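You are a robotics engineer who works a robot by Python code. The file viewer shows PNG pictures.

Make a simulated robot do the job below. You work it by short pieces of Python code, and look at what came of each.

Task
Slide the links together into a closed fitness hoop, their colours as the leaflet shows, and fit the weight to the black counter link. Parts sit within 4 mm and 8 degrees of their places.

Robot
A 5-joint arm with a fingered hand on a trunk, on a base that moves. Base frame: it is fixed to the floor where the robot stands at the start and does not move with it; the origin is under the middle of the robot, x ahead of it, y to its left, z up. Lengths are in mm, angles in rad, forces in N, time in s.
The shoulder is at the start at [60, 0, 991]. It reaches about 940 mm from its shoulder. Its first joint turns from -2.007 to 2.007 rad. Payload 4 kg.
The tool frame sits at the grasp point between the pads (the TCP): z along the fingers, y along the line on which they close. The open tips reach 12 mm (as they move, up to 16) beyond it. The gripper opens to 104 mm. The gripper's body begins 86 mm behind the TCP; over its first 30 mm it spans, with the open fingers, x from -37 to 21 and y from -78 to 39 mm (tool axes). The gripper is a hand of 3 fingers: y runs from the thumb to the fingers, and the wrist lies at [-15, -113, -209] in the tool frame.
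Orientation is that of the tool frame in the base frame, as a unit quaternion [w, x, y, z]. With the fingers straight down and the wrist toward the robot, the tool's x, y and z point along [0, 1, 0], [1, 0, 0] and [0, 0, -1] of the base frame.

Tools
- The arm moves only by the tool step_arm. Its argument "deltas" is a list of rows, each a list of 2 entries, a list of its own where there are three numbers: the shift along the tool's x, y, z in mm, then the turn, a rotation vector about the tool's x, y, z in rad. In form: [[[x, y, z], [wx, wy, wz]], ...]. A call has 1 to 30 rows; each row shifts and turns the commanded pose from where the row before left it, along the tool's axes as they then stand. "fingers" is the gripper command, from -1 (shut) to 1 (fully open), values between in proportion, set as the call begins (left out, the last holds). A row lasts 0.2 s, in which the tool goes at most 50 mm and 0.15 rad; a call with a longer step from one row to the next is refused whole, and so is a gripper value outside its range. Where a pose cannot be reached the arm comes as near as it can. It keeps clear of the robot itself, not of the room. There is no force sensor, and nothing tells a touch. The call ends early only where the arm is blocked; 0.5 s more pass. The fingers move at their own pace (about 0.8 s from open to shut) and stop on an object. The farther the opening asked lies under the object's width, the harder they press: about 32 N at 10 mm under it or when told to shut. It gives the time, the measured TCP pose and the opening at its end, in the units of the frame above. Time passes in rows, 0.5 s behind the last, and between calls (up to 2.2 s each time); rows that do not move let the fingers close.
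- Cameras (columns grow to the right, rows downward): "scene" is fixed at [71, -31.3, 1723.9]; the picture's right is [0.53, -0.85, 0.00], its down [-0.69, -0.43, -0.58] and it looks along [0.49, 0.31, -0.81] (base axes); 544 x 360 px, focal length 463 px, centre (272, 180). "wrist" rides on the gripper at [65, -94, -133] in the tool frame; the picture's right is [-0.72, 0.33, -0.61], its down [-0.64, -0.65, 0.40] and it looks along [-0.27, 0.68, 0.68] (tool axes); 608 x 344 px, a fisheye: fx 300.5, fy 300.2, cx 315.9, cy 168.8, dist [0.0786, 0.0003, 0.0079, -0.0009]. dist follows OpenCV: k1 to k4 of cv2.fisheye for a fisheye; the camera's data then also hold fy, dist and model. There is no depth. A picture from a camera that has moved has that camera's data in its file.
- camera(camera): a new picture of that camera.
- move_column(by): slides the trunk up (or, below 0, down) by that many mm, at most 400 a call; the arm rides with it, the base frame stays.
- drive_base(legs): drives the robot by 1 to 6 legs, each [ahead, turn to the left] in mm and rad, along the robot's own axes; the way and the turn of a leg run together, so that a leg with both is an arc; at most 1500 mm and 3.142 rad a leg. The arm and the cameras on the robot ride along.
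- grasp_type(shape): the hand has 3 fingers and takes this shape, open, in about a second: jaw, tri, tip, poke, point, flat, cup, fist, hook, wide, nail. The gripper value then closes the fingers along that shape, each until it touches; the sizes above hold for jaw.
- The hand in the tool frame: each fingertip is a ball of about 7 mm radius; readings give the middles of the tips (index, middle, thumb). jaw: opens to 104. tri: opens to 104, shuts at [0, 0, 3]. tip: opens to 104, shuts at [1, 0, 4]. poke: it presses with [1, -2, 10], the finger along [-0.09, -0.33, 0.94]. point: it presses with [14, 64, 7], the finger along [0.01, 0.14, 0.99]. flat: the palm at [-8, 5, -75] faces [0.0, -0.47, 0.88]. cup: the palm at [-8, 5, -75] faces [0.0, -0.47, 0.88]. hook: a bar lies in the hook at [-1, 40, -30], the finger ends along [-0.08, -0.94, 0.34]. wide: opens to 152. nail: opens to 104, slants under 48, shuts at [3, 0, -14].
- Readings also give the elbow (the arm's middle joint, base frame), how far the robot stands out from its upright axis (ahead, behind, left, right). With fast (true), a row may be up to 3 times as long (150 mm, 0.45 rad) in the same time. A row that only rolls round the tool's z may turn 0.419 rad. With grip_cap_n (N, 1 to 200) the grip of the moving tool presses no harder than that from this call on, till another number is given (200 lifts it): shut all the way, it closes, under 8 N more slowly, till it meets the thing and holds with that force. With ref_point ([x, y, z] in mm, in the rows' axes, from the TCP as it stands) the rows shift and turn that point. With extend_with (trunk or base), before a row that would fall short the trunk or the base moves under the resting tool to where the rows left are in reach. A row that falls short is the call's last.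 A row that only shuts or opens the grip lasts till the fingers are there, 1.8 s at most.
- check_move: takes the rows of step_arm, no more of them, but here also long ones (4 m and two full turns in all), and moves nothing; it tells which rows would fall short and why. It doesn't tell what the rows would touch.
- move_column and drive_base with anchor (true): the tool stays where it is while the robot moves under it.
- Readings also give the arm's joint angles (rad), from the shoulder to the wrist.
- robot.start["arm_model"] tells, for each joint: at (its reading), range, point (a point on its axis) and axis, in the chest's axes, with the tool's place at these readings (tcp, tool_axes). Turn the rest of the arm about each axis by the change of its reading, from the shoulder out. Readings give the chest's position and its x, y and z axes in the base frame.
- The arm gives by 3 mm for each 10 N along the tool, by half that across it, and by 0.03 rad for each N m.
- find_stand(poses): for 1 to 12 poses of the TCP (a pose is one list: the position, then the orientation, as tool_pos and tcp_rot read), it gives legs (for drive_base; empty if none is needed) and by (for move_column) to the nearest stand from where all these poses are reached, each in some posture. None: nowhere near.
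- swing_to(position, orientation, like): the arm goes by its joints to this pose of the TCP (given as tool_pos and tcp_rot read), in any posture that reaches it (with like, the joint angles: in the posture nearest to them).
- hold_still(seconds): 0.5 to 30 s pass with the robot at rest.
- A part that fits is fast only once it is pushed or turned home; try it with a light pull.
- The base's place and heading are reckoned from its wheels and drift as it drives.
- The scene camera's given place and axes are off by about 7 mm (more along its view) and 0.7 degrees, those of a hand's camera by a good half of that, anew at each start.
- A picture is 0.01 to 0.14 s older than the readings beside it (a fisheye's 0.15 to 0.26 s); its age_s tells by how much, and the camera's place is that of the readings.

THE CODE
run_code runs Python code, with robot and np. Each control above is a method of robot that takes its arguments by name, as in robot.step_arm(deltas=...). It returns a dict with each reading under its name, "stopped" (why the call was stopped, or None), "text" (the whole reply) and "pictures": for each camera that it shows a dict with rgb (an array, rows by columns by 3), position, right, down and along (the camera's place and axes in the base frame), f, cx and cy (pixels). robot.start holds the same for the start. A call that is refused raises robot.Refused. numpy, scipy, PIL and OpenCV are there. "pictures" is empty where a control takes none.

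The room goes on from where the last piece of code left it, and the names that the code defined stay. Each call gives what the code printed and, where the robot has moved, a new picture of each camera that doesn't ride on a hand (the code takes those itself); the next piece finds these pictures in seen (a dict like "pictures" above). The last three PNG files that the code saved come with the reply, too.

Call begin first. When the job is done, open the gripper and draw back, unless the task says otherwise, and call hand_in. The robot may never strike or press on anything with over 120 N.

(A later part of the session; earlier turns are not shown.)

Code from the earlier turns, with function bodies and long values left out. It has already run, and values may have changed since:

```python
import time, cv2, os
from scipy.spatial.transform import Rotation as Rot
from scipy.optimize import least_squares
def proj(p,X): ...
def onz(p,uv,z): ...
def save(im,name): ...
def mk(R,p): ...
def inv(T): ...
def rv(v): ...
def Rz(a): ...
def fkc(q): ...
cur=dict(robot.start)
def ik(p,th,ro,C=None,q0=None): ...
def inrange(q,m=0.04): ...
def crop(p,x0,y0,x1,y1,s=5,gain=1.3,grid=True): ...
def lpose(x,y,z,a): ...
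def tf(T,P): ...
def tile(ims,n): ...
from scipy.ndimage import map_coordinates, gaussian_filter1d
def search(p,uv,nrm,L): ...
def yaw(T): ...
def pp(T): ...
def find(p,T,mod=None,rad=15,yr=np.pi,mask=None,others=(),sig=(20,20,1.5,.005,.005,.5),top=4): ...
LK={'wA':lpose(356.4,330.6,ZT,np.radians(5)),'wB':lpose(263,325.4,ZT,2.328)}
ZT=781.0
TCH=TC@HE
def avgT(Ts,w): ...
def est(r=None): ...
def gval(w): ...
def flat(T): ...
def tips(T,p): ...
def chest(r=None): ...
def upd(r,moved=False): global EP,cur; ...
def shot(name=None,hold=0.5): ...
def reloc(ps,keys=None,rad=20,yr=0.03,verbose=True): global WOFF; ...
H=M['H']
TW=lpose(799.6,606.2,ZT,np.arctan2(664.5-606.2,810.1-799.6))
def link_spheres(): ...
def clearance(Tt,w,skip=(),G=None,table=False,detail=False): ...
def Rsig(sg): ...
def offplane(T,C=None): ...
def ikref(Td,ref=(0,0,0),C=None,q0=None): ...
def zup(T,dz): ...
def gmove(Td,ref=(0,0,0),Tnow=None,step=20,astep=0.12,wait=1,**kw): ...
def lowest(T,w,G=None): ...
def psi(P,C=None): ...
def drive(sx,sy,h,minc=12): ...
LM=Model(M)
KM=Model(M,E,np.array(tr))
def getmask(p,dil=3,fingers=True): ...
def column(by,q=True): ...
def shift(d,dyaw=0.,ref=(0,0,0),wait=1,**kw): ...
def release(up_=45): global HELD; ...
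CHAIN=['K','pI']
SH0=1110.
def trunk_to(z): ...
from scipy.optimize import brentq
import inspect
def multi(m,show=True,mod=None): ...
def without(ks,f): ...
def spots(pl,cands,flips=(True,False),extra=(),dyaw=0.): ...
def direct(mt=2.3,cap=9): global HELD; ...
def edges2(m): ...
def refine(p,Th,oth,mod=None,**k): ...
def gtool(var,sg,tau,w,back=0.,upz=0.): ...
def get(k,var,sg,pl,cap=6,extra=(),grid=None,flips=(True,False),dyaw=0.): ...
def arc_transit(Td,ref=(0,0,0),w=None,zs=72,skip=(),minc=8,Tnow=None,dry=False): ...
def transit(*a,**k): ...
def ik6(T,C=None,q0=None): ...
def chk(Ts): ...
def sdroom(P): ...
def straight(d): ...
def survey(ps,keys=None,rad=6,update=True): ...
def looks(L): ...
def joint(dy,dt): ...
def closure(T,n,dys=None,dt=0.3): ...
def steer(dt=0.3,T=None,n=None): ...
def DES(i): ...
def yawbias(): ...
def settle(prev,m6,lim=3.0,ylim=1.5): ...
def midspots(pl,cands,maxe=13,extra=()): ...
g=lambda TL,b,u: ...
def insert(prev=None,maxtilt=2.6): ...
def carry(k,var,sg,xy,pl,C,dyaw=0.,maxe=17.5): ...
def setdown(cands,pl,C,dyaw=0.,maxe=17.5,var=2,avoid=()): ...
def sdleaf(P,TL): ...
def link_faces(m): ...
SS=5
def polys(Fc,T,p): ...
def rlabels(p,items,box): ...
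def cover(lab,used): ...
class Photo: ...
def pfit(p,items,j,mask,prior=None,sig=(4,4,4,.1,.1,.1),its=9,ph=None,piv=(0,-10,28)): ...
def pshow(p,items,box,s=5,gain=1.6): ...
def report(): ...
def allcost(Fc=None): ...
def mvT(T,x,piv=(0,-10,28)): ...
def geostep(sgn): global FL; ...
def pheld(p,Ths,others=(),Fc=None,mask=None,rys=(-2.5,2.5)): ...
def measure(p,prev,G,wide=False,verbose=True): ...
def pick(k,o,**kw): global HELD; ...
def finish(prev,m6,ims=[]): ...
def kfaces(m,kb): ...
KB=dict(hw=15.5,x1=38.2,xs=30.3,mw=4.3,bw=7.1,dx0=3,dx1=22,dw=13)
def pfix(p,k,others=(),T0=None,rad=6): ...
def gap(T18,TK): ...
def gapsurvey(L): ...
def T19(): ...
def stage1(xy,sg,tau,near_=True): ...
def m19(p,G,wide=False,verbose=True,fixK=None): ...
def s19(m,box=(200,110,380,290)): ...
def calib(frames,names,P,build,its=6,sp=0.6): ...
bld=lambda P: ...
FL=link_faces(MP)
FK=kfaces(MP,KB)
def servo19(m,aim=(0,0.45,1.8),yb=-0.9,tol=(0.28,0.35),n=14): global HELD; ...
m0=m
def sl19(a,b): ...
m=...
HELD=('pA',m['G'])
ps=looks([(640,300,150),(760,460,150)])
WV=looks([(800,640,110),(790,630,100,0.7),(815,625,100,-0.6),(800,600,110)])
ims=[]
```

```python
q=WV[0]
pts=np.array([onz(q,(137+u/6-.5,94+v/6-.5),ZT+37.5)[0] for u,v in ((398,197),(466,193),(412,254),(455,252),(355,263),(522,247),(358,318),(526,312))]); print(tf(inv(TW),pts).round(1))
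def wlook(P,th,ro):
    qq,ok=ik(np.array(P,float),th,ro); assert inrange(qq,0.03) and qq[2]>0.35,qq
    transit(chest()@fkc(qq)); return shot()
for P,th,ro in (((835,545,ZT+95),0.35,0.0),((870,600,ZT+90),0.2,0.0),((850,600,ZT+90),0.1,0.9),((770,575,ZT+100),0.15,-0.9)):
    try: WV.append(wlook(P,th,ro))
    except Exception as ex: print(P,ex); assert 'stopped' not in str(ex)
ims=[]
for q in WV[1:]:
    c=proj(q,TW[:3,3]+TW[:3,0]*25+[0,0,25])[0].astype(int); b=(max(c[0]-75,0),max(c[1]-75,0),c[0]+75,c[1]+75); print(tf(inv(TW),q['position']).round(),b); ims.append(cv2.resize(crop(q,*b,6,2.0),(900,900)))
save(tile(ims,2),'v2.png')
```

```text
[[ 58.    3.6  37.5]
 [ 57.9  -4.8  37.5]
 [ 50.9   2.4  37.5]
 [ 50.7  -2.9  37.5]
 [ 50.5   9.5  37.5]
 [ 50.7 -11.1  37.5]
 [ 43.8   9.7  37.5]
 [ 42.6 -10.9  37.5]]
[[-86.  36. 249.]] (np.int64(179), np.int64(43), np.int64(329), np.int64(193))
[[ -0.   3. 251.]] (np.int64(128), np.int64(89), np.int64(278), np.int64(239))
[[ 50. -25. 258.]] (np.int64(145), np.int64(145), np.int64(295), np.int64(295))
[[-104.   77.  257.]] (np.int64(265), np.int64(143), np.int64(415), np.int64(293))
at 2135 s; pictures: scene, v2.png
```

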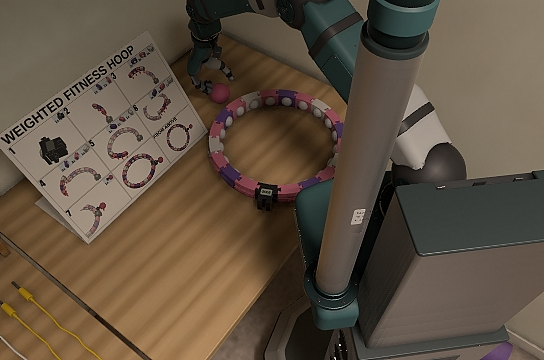

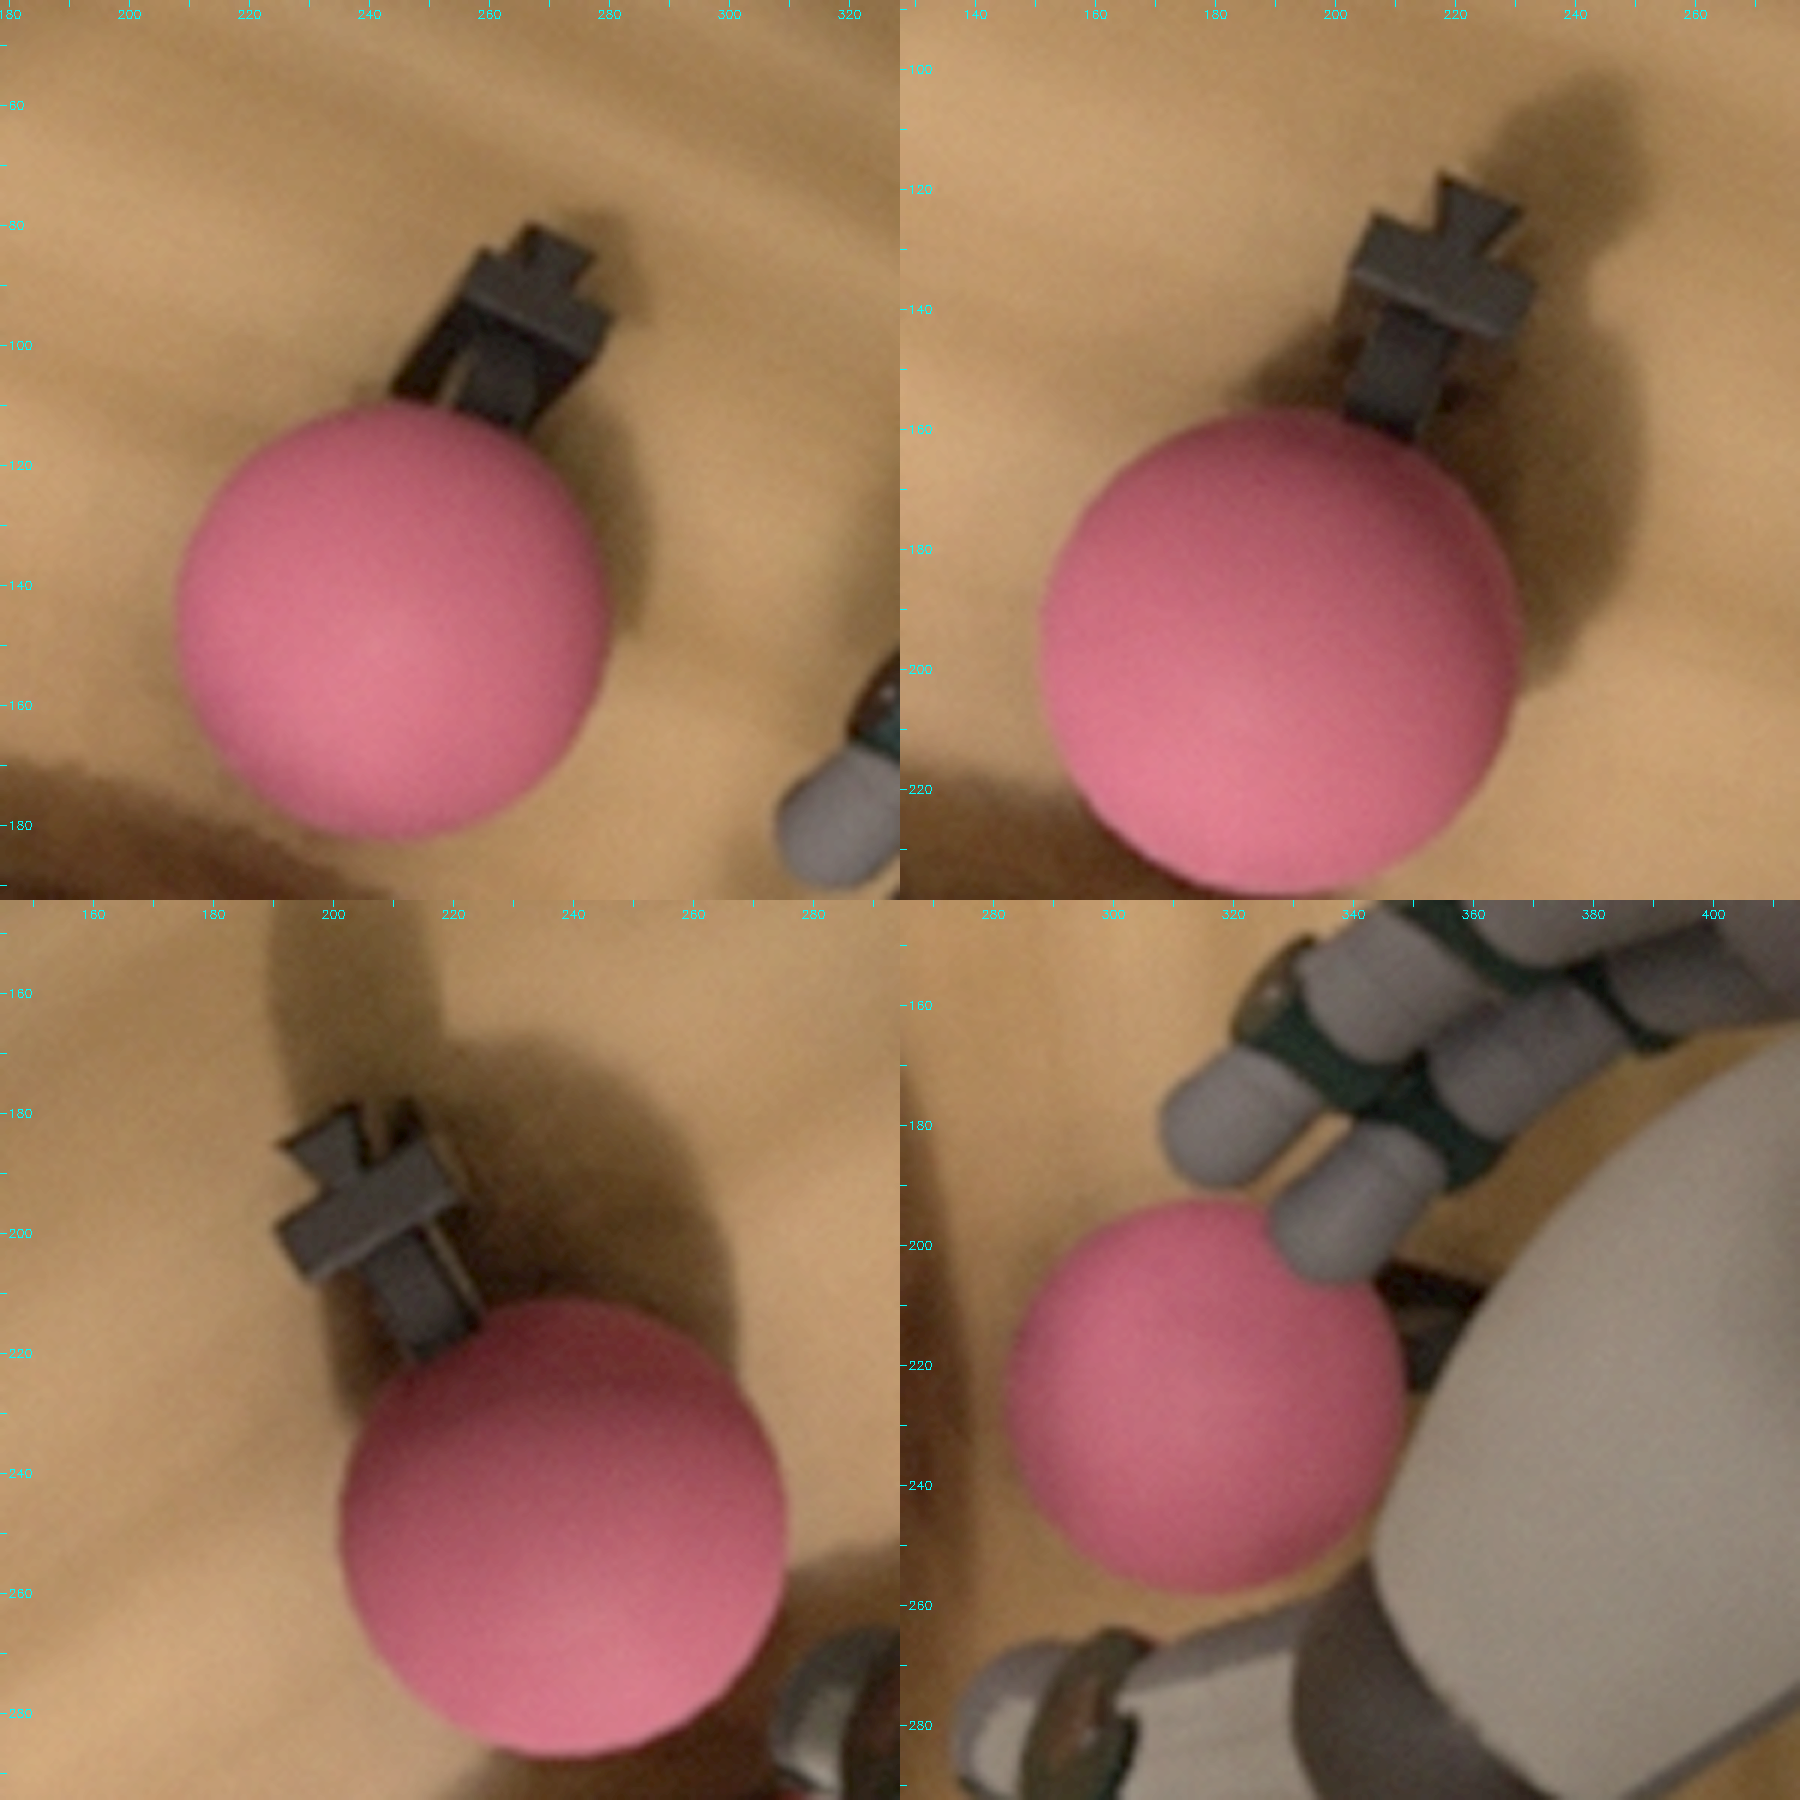

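```python
WP=dict(r=29.0,zb=29.0,sy=4.3,s0=24.5,s1=33.5,p0=44.0,p1=51.6,py=10.3,H=37.4,n=6.3,w=11.8,l=7.7,tp=1.1,ht=3.0)
def wfaces(W):
    def face(l,P): P=np.array(P,float); return (l,P,np.cross(P[1]-P[0],P[-1]-P[0]),P.mean(0))
    def pr(poly,z0,z1,ls,top,poly2=None):
        poly2=poly2 or poly; n=len(poly); F=[face(ls[i],[(*poly[i],z0),(*poly[(i+1)%n],z0),(*poly2[(i+1)%n],z1),(*poly2[i],z1)]) for i in range(n) if ls[i]]
        return F,([face(top,[(*a,z1) for a in poly2])] if top else [])
    rect=lambda a,b,y:[(a,-y),(b,-y),(b,y),(a,y)]; p1=W['p1']; e=p1+W['l']; tp=W['tp']
    stem=pr(rect(np.sqrt(W['r']**2-W['sy']**2-16),W['p0'],W['sy']),W['s0'],W['s1'],(3,0,3,0),2); plate=pr(rect(W['p0'],p1,W['py']),0,W['H'],(4,5,4,6),1)
    A=[(p1,-W['n']/2),(e,-W['w']/2),(e,W['w']/2),(p1,W['n']/2)]; Bt=[(p1,-W['n']/2+tp),(e-tp*.9,-W['w']/2+tp*1.33),(e-tp*.9,W['w']/2-tp*1.33),(p1,W['n']/2-tp)]
    t1=pr(A,0,W['H']-W['ht'],(7,8,7,0),0); t2=pr(A,W['H']-W['ht'],W['H'],(9,10,9,0),1,Bt); c=np.array([0,0,W['zb']]); a=np.linspace(0,2*np.pi,72,endpoint=False)
    def custom(cam,vis):
        d=cam-c; D=np.linalg.norm(d); u=d/D; e1=np.cross(u,[0,1,0]); e1/=np.linalg.norm(e1); e2=np.cross(u,e1); rr=W['r']*np.sqrt(1-(W['r']/D)**2)
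        ball=[(11,c+u*W['r']**2/D+rr*(np.cos(a)[:,None]*e1+np.sin(a)[:,None]*e2))]; f=lambda x:vis(x[0])+[y[:2] for y in x[1]]
        parts=[((-30,27),ball),((27,W['p0']),f(stem)),((W['p0'],p1),f(plate)),((p1,e),f(t1)+f(t2))]
        lo=[x for (a0,a1),x in parts if a1<=cam[0]]; hi=[x for (a0,a1),x in parts if a0>cam[0]][::-1]; mid=[x for (a0,a1),x in parts if a0<=cam[0]<a1]
        return [y for x in lo+hi+mid for y in x]
    return dict(custom=custom,t=0)
FW=wfaces(WP)
def ballfit(p,c,mask,Ls=(9,4,2,1.5),fixz=None):
    c=np.array(c,float); a=np.linspace(0,2*np.pi,90,endpoint=False); r=WP['r']
    def sil(c):
        d=p['position']-c; D=np.linalg.norm(d); u=d/D; e1=np.cross(u,[0,1,0]); e1/=np.linalg.norm(e1); e2=np.cross(u,e1); return proj(p,c+u*r*r/D+r*np.sqrt(1-(r/D)**2)*(np.cos(a)[:,None]*e1+np.sin(a)[:,None]*e2))
    for L in Ls:
        U=sil(c); n=U-U.mean(0); n/=np.linalg.norm(n,axis=1)[:,None]; d,w=search(p,U,n,L); h,wd=mask.shape; w=w*~mask[np.clip(U[:,1].astype(int),0,h-1),np.clip(U[:,0].astype(int),0,wd-1)]; Q=U+n*d[:,None]; c0=c.copy()
        c=least_squares(lambda x:np.r_[((sil(x)-Q)*n).sum(1)*w,(x-c0)/10,0 if fixz is None else (x[2]-fixz)*2],c,loss='cauchy',f_scale=max(L*0.2,0.4)).x
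    return c
def wfind(p,T0,yr=0.12,Ls=(9,4,2,1.5)):
    mask=getmask(p,2,True); c=ballfit(p,tf(T0,[0,0,WP['zb']])[0],mask,Ls,ZT+WP['zb']); Y=cv2.GaussianBlur(p['rgb'].astype(np.float32).max(2),(0,0),1); best=None
    X=np.array([(x,y,z) for x in (45,48,51) for y in (-9,-6,-3,0,3,6,9) for z in (37,)]+[(x,y,37) for x in (54,57) for y in (-2,0,2)]+[(x,y,33) for x in (33,38) for y in (-3,0,3)])
    for a in np.arange(-yr,yr+.001,0.008):
        T=lpose(c[0],c[1],c[2]-WP['zb'],yaw(T0)+a); U=proj(p,tf(T,X)); s=map_coordinates(Y,[U[:,1],U[:,0]],order=1,mode='nearest').std()+map_coordinates(Y,[U[:,1],U[:,0]],order=1,mode='nearest').mean()*0.3
        if best is None or s<best[0]: best=(s,T)
    out=[]; ph=Photo(p,[(best[1],FW)],[0],mask)
    for a in (-0.03,0,0.03):
        T=best[1]@lpose(0,0,0,a); T,inf=pfit(p,[(T,FW)],0,mask,sig=(4,4,.6,.002,.002,.1),prior=lpose(*T[:2,3],ZT,yaw(T)),ph=ph,piv=(25,0,29),its=10); out.append((inf['cost'],T))
    c_,T=min(out,key=lambda o:o[0]); return T,c_
WF=[]
for q in WV[:4]:
    T,c=wfind(q,TW); print(pp(T),'%.2f'%c); WF.append(dict(p=q,mask=getmask(q,2,True),T=[T],kind='W',flat=[1],fit=[0]))
calib(WF,[k for k in WP if k not in ('ht',)],WP,lambda P:dict(W=wfaces(P)),10,sp=1.2); FW=wfaces(WP)
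ims=[]
for D in WF:
    q=D['p']; c=proj(q,TW[:3,3]+TW[:3,0]*25+[0,0,25])[0].astype(int); ims.append(pshow(q,[(D['T'][0],FW)],(c[0]-60,c[1]-60,c[0]+60,c[1]+60),gain=2.2)); print(pp(D['T'][0]))
save(tile(ims,2),'v2.png')
```

```text
[799.8 605.7 777.9 | yaw 80.2 tilt 0.0 0.0] 3.27
[799.5 604.8 780.1 | yaw 79.1 tilt 0.0 0.0] 3.26
[800.3 605.9 778.6 | yaw 80.2 tilt 0.0 0.0] 3.24
[800.2 605.0 777.2 | yaw 79.1 tilt 0.0 0.0] 3.30
3.323 3.234 3.214 3.207 3.186 3.190 3.185 3.185 3.179 3.182 {'r': '29.00>28.60', 'zb': '29.00>28.20', 'sy': '4.30>5.04', 's0': '24.50>23.91', 's1': '33.50>34.55', 'p0': '44.00>42.80', 'p1': '51.60>51.53', 'py': '10.30>10.66', 'H': '37.40>38.35', 'n': '6.30>6.23', 'w': '11.80>11.37', 'l': '7.70>8.18', 'tp': '1.10>1.15'}
[800.0 605.9 780.9 | yaw 79.7 tilt -0.1 -0.0]
[799.9 604.4 780.3 | yaw 79.9 tilt -0.1 -0.1]
[800.4 605.8 781.2 | yaw 79.7 tilt -0.1 -0.1]
[800.6 605.7 780.9 | yaw 79.7 tilt 0.0 -0.2]
at 2135 s; pictures: v2.png
```

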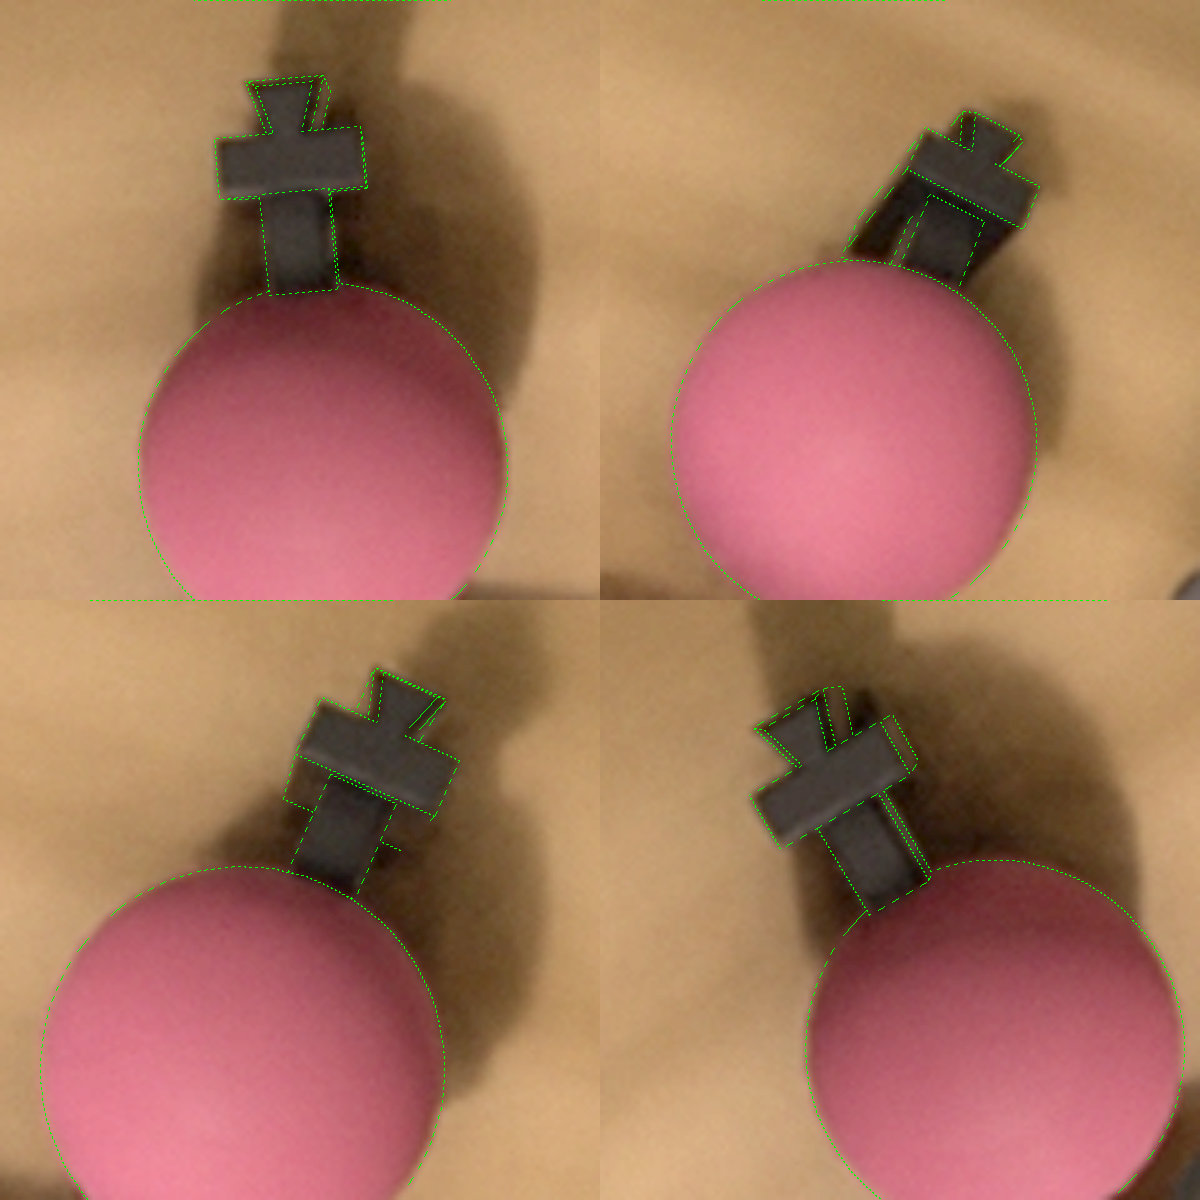

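```python
TW=flat(avgT([D['T'][0] for D in WF],[.25]*4)); print(pp(TW))
_ls=link_spheres
u_=np.array([(np.sin(a)*np.cos(b),np.sin(a)*np.sin(b),np.cos(a)) for a in np.linspace(0,np.pi,7) for b in np.linspace(0,2*np.pi,10,endpoint=False)])
WS=np.vstack([np.c_[u_*19.5+[0,0,28.4],np.full(len(u_),9.)],[(x,y,z,9.) for x,y in ((47,-3),(47,3),(52,0)) for z in (9,19,29)],[(35,0,29,8)]])
def link_spheres(): return WS if HELD and HELD[0]=='W' else _ls()
CB=np.array([0,0,WP['zb']]); WGB=55.
def wtool(off,sg,tau,d=1.0,upz=0.):
    """tool in the weight frame; the tab lies `off` from the tool's x toward the fingers"""
    R=Rz(off-np.pi/2)@rv([tau,0,0])@Rsig(sg); return mk(R,CB+[0,0,upz]-R@np.array([0,0.5,3.6-d]))
def wtau(TL,off,sg,tmax=0.36):
    ts=np.linspace(-tmax,tmax,73); f=np.array([offplane(TL@wtool(off,sg,t)) for t in ts]); i=np.where(f[:-1]*f[1:]<=0)[0]
    if len(i): i=i[np.abs(ts[i]).argmin()]; return ts[i]-f[i]*(ts[i+1]-ts[i])/(f[i+1]-f[i])
    return ts[np.abs(f).argmin()]
def wheld(p,T0,others=(),wide=True,prior=None):
    mask=getmask(p,2,True); j=len(others); c=ballfit(p,tf(T0,CB)[0],mask,(5,3,2,1.5) if wide else (2,1.5)); T1=mk(T0[:3,:3],c-T0[:3,:3]@CB) if wide else T0
    ph=Photo(p,list(others)+[(T1,FW)],[j],mask); out=[]
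    if wide:
        ph2=Photo(p,list(others)+[(T1,FW)],[j],mask); rot=lambda r:mvT(T1,np.r_[0,0,0,T1[:3,:3]@np.radians(r)],CB)
        cs=sorted([(ph2.cost(list(others)+[(rot(r),FW)]),i,r) for i,r in enumerate([(a,b,c_) for a in (-8,-4,0,4,8) for b in (-4,0,4) for c_ in np.arange(-6,6.1,1.5)])])[:5]; St=[rot(r) for _,_,r in cs]
        ph=Photo(p,list(others)+[(St[0],FW)],[j],mask)
    else: St=[T1]+[mvT(T1,np.r_[0,0,0,T1[:3,:3]@np.radians(r)],(50,0,36)) for r in ((2.5,0,0),(-2.5,0,0))]
    for T in St:
        T,inf=pfit(p,list(others)+[(T,FW)],j,mask,ph=ph,its=12,prior=T0 if prior is None else prior,sig=(3,3,3,.09,.09,.09),piv=(30,0,28)); out.append((inf['cost'],T))
    c=np.array([o[0] for o in out]); w=np.exp(-(c-c.min())/0.008); return avgT([o[1] for o in out],list(w/w.sum())),float(c.min())
WBOX=(170,90,410,300)
def pickW(off,sg,d,cap=18,lift=25):
    global HELD,TW
    off,sg=np.radians(off),np.radians(sg); tau=wtau(TW,off,sg); w=WGB+16; g=lambda u:TW@wtool(off,sg,tau,d,u); F,q,e,ok=ikref(g(0)); print('tau %.1f e %.1f'%(np.degrees(tau),e),q.round(2),ok,'clear %.0f %s'%clearance(F,w,('W',),detail=True),'low %.1f %.1f'%(lowest(F,w),lowest(F,WGB)))
    u0=max(0,1.5-lowest(F,w)); transit(g(62),w=w,skip=('W',)); p=shot(); T,c=wfind(p,TW); TW=flat(T); print(pp(T),'%.2f'%c)
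    gmove(g(14),(0,0,0),p['Tt'],step=10); p=shot(); T,c=wfind(p,TW,0.03,(3,2,1.5)); TW=flat(T); print(pp(T),'%.2f'%c)
    gmove(g(u0+1),(0,0,0),p['Tt'],step=5); p=shot(); T,c=wfind(p,TW,0.03,(3,2,1.5)); TW=flat(T); print(pp(T),'%.2f'%c,tips(T,p)); ims=[pshow(p,[(T,FW)],WBOX,gain=2.)]
    gmove(g(0.3),(0,0,0),p['Tt'],wait=2,fingers=gval(WGB+5),grip_cap_n=6); upd(robot.step_arm(deltas=[[[0,0,0],[0,0,0]]]*6,fingers=gval(WGB-18),grip_cap_n=6))
    upd(robot.step_arm(deltas=[[[0,0,0],[0,0,0]]]*4,grip_cap_n=cap)); T1=est(); G=inv(T1)@TW
    gmove([zup(T1,5),zup(T1,lift)],(0,0,0),T1,step=6); p=shot(); T3,c=wheld(p,p['Tt']@G); print(' held',pp(T3),'%.2f'%c,tips(T3,p),cur['grip_width']); ims.append(pshow(p,[(T3,FW)],WBOX,gain=2.))
    save(tile([cv2.resize(i,None,fx=.75,fy=.75,interpolation=cv2.INTER_AREA) for i in ims],2),'pick.png'); HELD=('W',inv(p['Tt'])@T3); return p
for off,sg,d in ((25,34,0),(35,30,1),(40,27,1.5)):
    tau=wtau(TW,np.radians(off),np.radians(sg)); F,q,e,ok=ikref(TW@wtool(np.radians(off),np.radians(sg),tau,d)); print(off,sg,'tau %.1f e %.1f'%(np.degrees(tau),e),q.round(2),ok,clearance(F,71,('W',),detail=True),clearance(F,71,list(LK),detail=True),lowest(F,71),lowest(F,55))
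```

```text
[800.2 605.5 781.0 | yaw 79.7 tilt 0.0 0.0]
25 34 tau 3.8 e 0.0 [-0.46  1.19  0.97  0.89  0.9 ] True (np.float64(34.40023988175392), 'pJ') (np.float64(6.136248245565137), 'W') -4.078945808918547 0.3851879846844213
35 30 tau 6.3 e 0.0 [-0.47  1.15  1.07  0.76  0.73] True (np.float64(26.68036121673811), 'pJ') (np.float64(4.61801904752906), 'W') -2.7473250498416064 1.2292977825209164
40 27 tau 7.6 e 0.0 [-0.47  1.12  1.13  0.67  0.65] True (np.float64(22.688057461367183), 'pJ') (np.float64(2.443135656888103), 'W') -1.4257682088399406 2.1752535886591886
at 2135 s; pictures: none, as the robot has not moved
```

```python
srcp=inspect.getsource(pickW).replace("gmove(g(0.3),(0,0,0),p['Tt'],wait=2,fingers=gval(WGB+5),grip_cap_n=6);","upd(robot.step_arm(deltas=[[[0,0,0],[0,0,0]]]*3,fingers=gval(WGB+5),grip_cap_n=6)); gmove(g(max(0,1.0-lowest(F,WGB+5))),(0,0,0),p['Tt'],wait=2);")
exec(srcp,globals())
p=pickW(35,30,1.0)
```

```text
tau 6.3 e 0.0 [-0.47  1.15  1.07  0.76  0.73] True clear 27 pJ low -2.7 1.2
[800.0 605.1 780.9 | yaw 79.6 tilt 0.0 0.0] 3.13
[800.0 605.2 780.7 | yaw 79.7 tilt 0.0 0.0] 2.99
[799.9 605.7 780.2 | yaw 79.7 tilt 0.0 0.0] 3.10 [[30.2, -21.9, 13.7], [15.0, -32.3, 11.5], [-24.0, 29.1, 55.2]]
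 held [797.7 606.7 805.3 | yaw 79.0 tilt -1.3 -0.0] 2.87 [[24.1, -17.1, 12.8], [9.2, -27.8, 10.5], [-18.6, 19.5, 45.1]] 48.9
at 2149 s; pictures: scene, pick.png
```

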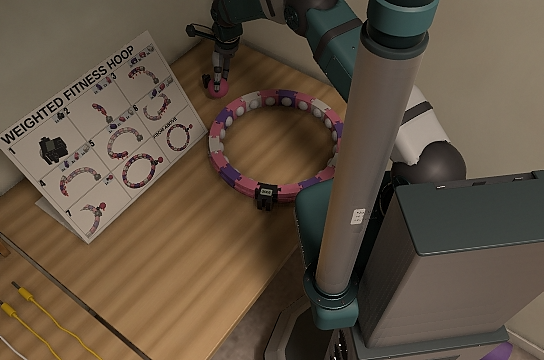

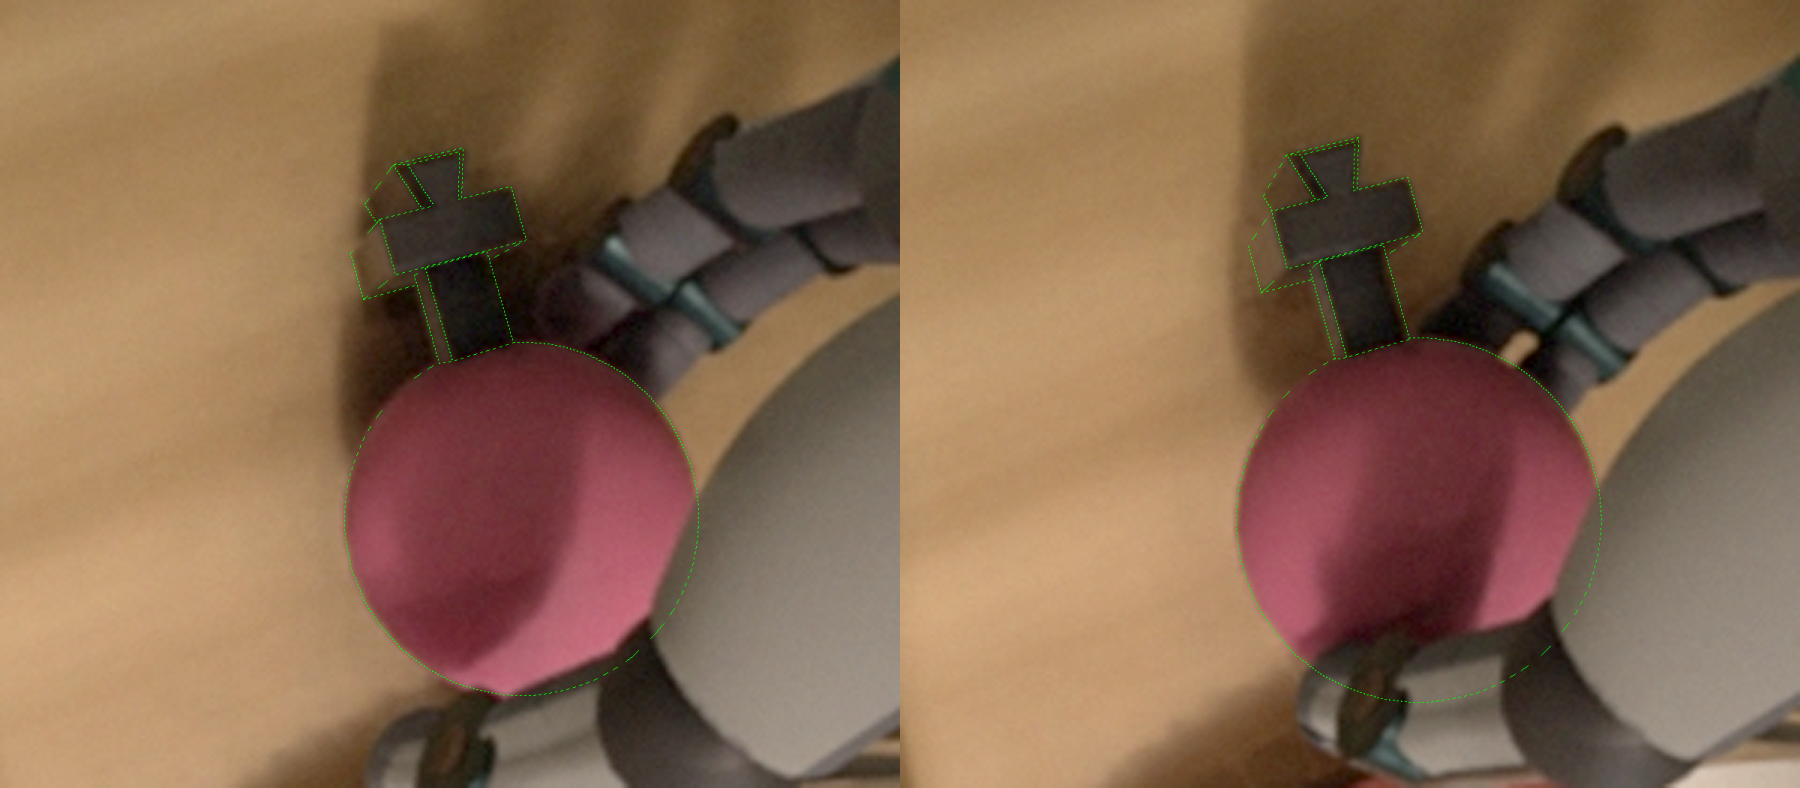

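```python
def TWF(TK=None,gap=0.4): return (LK['K'] if TK is None else TK)@lpose(KB['x1']+gap+WP['p1'],0,0,np.pi)
OFF,SGW=np.radians(27),np.radians(20); tauF=wtau(TWF(),OFF,SGW); F,q,e,ok=ikref(TWF()@wtool(OFF,SGW,tauF,2)); print(pp(TWF()),'tau %.1f'%np.degrees(tauF),q.round(2),ok,clearance(F,73,('W',),detail=True),clearance(zup(F,50),73,('W',),detail=True),'cam',tf(inv(TWF())@F@TCH,[0,0,0]).round())
def wstage(xy): 
    y0=yaw(TWF())+psi(xy)-psi(TWF()[:2,3]); return lpose(*xy,ZT,y0+brentq(lambda a:offplane(lpose(*xy,ZT,y0+a)@wtool(OFF,SGW,tauF,2)),-0.6,0.6))
def placeW(TL):
    global HELD,TW
    G=HELD[1]; ref=tf(G,CB)[0]; w=cur['grip_width']; F,q,e,ok=ikref(TL@inv(G),ref); assert ok
    cor=np.array([(x,y,0) for x,y in ((WP['p0'],-10.6),(WP['p0'],10.6),(WP['p1'],-10.6),(WP['p1'],10.6),(59.7,-5.7),(59.7,5.7))]); low=min(tf(F@G,cor)[:,2].min()-ZT,0); print('set-down',pp(F@G),'corner %.1f fingers %.1f'%(low,lowest(F,w)))
    up_=max(-low*0.5,0.5-lowest(F,w+8),0); Td=zup(TL,up_)@inv(G); transit(zup(Td,9),ref,zs=60); p=shot(); T,c=wheld(p,p['Tt']@G); G=inv(p['Tt'])@T; ref=tf(G,CB)[0]; Td=zup(TL,up_)@inv(G); print(' before set-down',pp(T),'%.2f'%c)
    gmove(zup(Td,-0.2),ref,p['Tt'],step=3,wait=2); upd(robot.step_arm(deltas=[[[0,0,0],[0,0,0]]]*3,grip_cap_n=4))
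    shift([0,0,1.0],0,ref,wait=3,fingers=gval(w+11)); shift([0,0,3.5],0,ref,wait=2,fingers=gval(w+22)); HELD=None; TW=flat(TL)
    shift([0,0,58],0,ref); p=shot(); T,c=wfind(p,TW,0.2); TW=flat(T); print(' placed',pp(T),'%.2f'%c); save(pshow(p,[(T,FW)],(150,60,390,300),gain=2.),'v2.png')
TS=wstage((450,355)); print(pp(TS)); placeW(TS)
```

```text
[503.2 281.2 781.0 | yaw 21.5 tilt 0.0 0.0] tau -13.6 [-1.07  0.62  2.28  0.62  2.45] True (np.float64(27.333265859746106), 'K') (np.float64(33.93079232628848), 'K') cam [[ 71.  86. 167.]]
[450.0 355.0 781.0 | yaw 27.3 tilt 0.0 0.0]
set-down [445.6 353.7 781.4 | yaw 27.4 tilt 1.8 9.1] corner -9.3 fingers 1.1
 before set-down [447.4 353.8 794.1 | yaw 26.2 tilt 2.2 8.3] 3.09
 placed [444.7 356.1 781.0 | yaw 29.3 tilt 0.0 0.0] 3.46
at 2162 s; pictures: scene, v2.png
```

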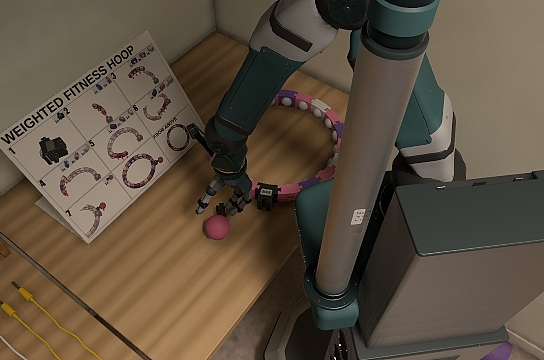

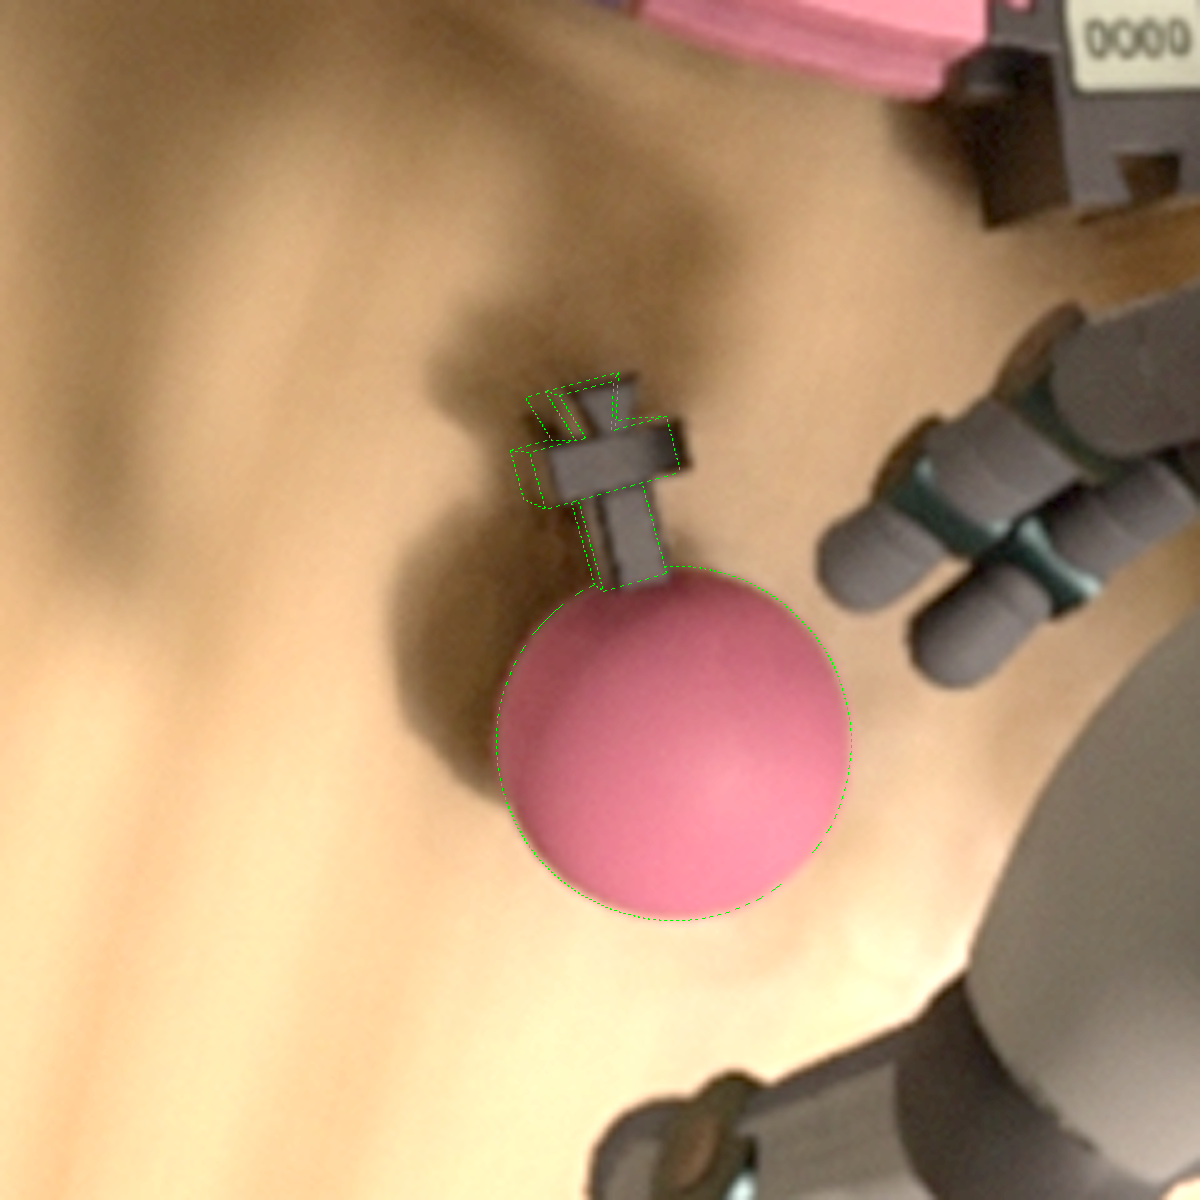

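```python
def wfind(p,T0,yr=0.12,Ls=(9,4,2,1.5)):
    mask=getmask(p,2,True); c=ballfit(p,tf(T0,[0,0,WP['zb']])[0],mask,Ls,ZT+WP['zb']); f=cv2.GaussianBlur(p['rgb'].astype(np.float32),(0,0),0.8); Y=(f[...,2]+2)/(f[...,0]+2); best=None; Hh=WP['H']
    X=np.array([(x,y,Hh) for x in (44.5,47,49.5) for y in np.linspace(-9.8,9.8,11)]+[(x,y,Hh) for x,h in ((54,2),(57,3.3)) for y in (-h,0,h)]+[(x,y,WP['s1']) for x in (32,36,40) for y in (-4.2,-2,0,2,4.2)])
    for a in np.arange(-yr,yr+.001,0.006):
        T=lpose(c[0],c[1],c[2]-WP['zb'],yaw(T0)+a); U=proj(p,tf(T,X)); s=-np.minimum(map_coordinates(Y,[U[:,1],U[:,0]],order=1,mode='nearest'),0.85).mean()
        if best is None or s<best[0]: best=(s,T)
    out=[]; ph=Photo(p,[(best[1],FW)],[0],mask)
    for a in (-0.04,-0.02,0,0.02,0.04):
        T=best[1]@lpose(0,0,0,a); T,inf=pfit(p,[(T,FW)],0,mask,sig=(4,4,.6,.002,.002,.1),prior=lpose(*T[:2,3],ZT,yaw(T)),ph=ph,piv=(25,0,29),its=10); out.append((inf['cost'],T))
    c_,T=min(out,key=lambda o:o[0]); return T,c_
p=shot(); T,c=wfind(p,TW,0.2); TW=flat(T); print(pp(T),c); save(pshow(p,[(T,FW)],(200,100,360,260),gain=2.),'v2.png')
for off,sg in ((27,20),(18,22),(12,22),(8,24)):
    o_,s_=np.radians(off),np.radians(sg); t1=wtau(TWF(),o_,s_); F,q,e,ok=ikref(TWF()@wtool(o_,s_,t1,2)); print(off,sg,'tau final %.1f stage %.1f'%(np.degrees(t1),np.degrees(wtau(TW,o_,s_))),q.round(2),'cam',tf(inv(TWF())@F@TCH,[0,0,0]).round())
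```

```text
[444.7 355.5 780.6 | yaw 26.4 tilt 0.0 0.0] 3.5338352196171767
27 20 tau final -13.6 stage -12.7 [-1.07  0.62  2.28  0.62  2.45] cam [[ 71.  86. 167.]]
18 22 tau final -7.9 stage -7.4 [-1.1   0.58  2.35  0.5   2.65] cam [[ 72.  64. 178.]]
12 22 tau final -5.6 stage -5.3 [-1.11  0.58  2.37  0.48  2.78] cam [[ 73.  55. 182.]]
8 24 tau final -3.6 stage -3.4 [-1.13  0.57  2.4   0.41  2.87] cam [[ 72.  44. 186.]]
at 2162 s; pictures: scene, v2.png
```

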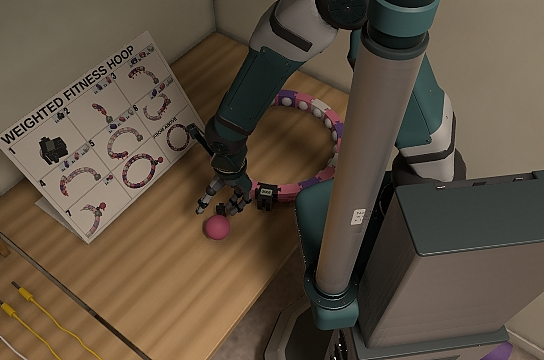

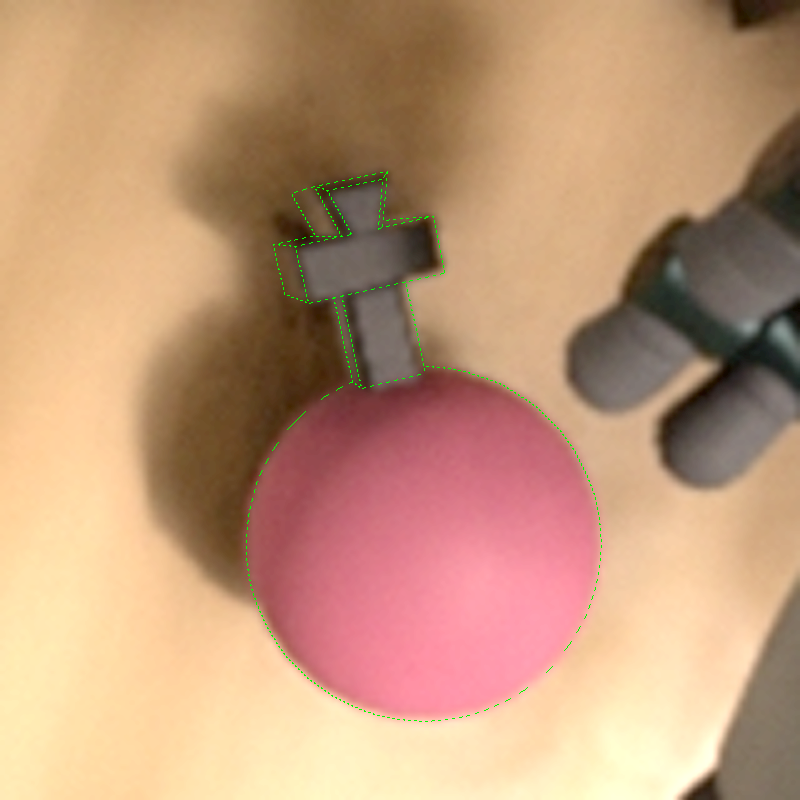

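```python
PW=np.array([WP['p1'],0,0.])
def mW(p,G,wide=False,verbose=True):
    mask=getmask(p,2,True); Th0=p['Tt']@G; m2=mask.copy(); lab=rlabels(p,[(Th0,FW)],(0,0,608,344))[SS//2::SS,SS//2::SS]>0; m2=p['mask']|(cv2.dilate(lab.astype(np.uint8),np.ones((7,7),np.uint8))>0)
    Tk,ik_=find(p,LK['K'],KM,rad=5,yr=0.025,mask=m2,others=[(LK['pI'],LM),(LK['pA'],LM)],sig=(20,20,0.6,.004,.004,.5),top=2)
    nb=lambda Tk:[(Tk@joint(0,-0.4),FL),(Tk@inv(joint(0,0)),FL)]
    Th,c=wheld(p,Th0,nb(Tk)+[(Tk,FK)],wide)
    Tk,ip=pfit(p,nb(Tk)+[(Tk,FK),(Th,FW)],2,mask,sig=(4,4,.8,.002,.002,.1),prior=lpose(*Tk[:2,3],ZT,yaw(Tk)),its=12)
    Tf=lpose(*Tk[:3,3],yaw(Tk)); d=tf(inv(Tf),tf(Th,PW))[0]-[KB['x1'],0,H]; r=np.degrees(Rot.from_matrix(TWF(Tf)[:3,:3].T@Th[:3,:3]).as_rotvec())
    if verbose: print('  gap %.2f side %.2f up %.2f | roll %.1f pitch %.1f yaw %.1f | K %.1f %.1f %.1f %.1f | %.2f %.2f %.2f'%(*d,*r,*Tk[:2,3],Tk[2,3]-ZT,np.degrees(yaw(Tk)),ik_['sc'],ip['cost'],c))
    return dict(p=p,Th=Th,Tk=Tk,Tf=Tf,d=d,r=r,G=inv(p['Tt'])@Th,items=nb(Tk)+[(Tk,FK),(Th,FW)])
def sW(m,box=(160,50,340,230),gain=2.2): return tile([pshow(m['p'],m['items'],box,gain=gain),crop(m['p'],*box,5,gain,False)],2)
p=pickW(24,21,2.0); G=HELD[1]; ref=tf(G,PW)[0]; Tt_=zup(TWF(),H+9); F,q,e,ok=ikref(Tt_@inv(G),ref); print('tilt %.1f'%e,ok,q.round(2))
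transit(Tt_@inv(G),ref,skip=('K',),zs=55); p=shot(); m=mW(p,G); HELD=('W',m['G']); save(sW(m),'ins.png')
```

```text
tau -10.5 e 0.0 [-1.19  0.71  2.02  0.74  2.55] True clear 34 K low 1.8 4.6
[444.9 355.5 779.3 | yaw 26.1 tilt 0.0 0.0] 3.62
[445.3 355.1 779.8 | yaw 25.3 tilt 0.0 0.0] 3.60
[445.3 355.3 779.3 | yaw 25.3 tilt 0.0 0.0] 3.53 [[20.1, -30.8, 12.9], [5.0, -38.5, 15.6], [-14.0, 40.5, 44.7]]
 held [442.3 361.4 804.2 | yaw 26.4 tilt 12.3 1.2] 3.64 [[16.9, -27.7, 20.7], [0.2, -32.8, 26.7], [-10.4, 30.4, 34.4]] 48.7
tilt 4.3 True [-1.07  0.54  2.19  0.95  2.53]
  gap 2.03 side -1.35 up 9.95 | roll 2.7 pitch 5.5 yaw -0.1 | K 588.1 314.8 -1.5 -158.6 | 0.74 3.63 3.24
at 2177 s; pictures: scene, pick.png, ins.png
```

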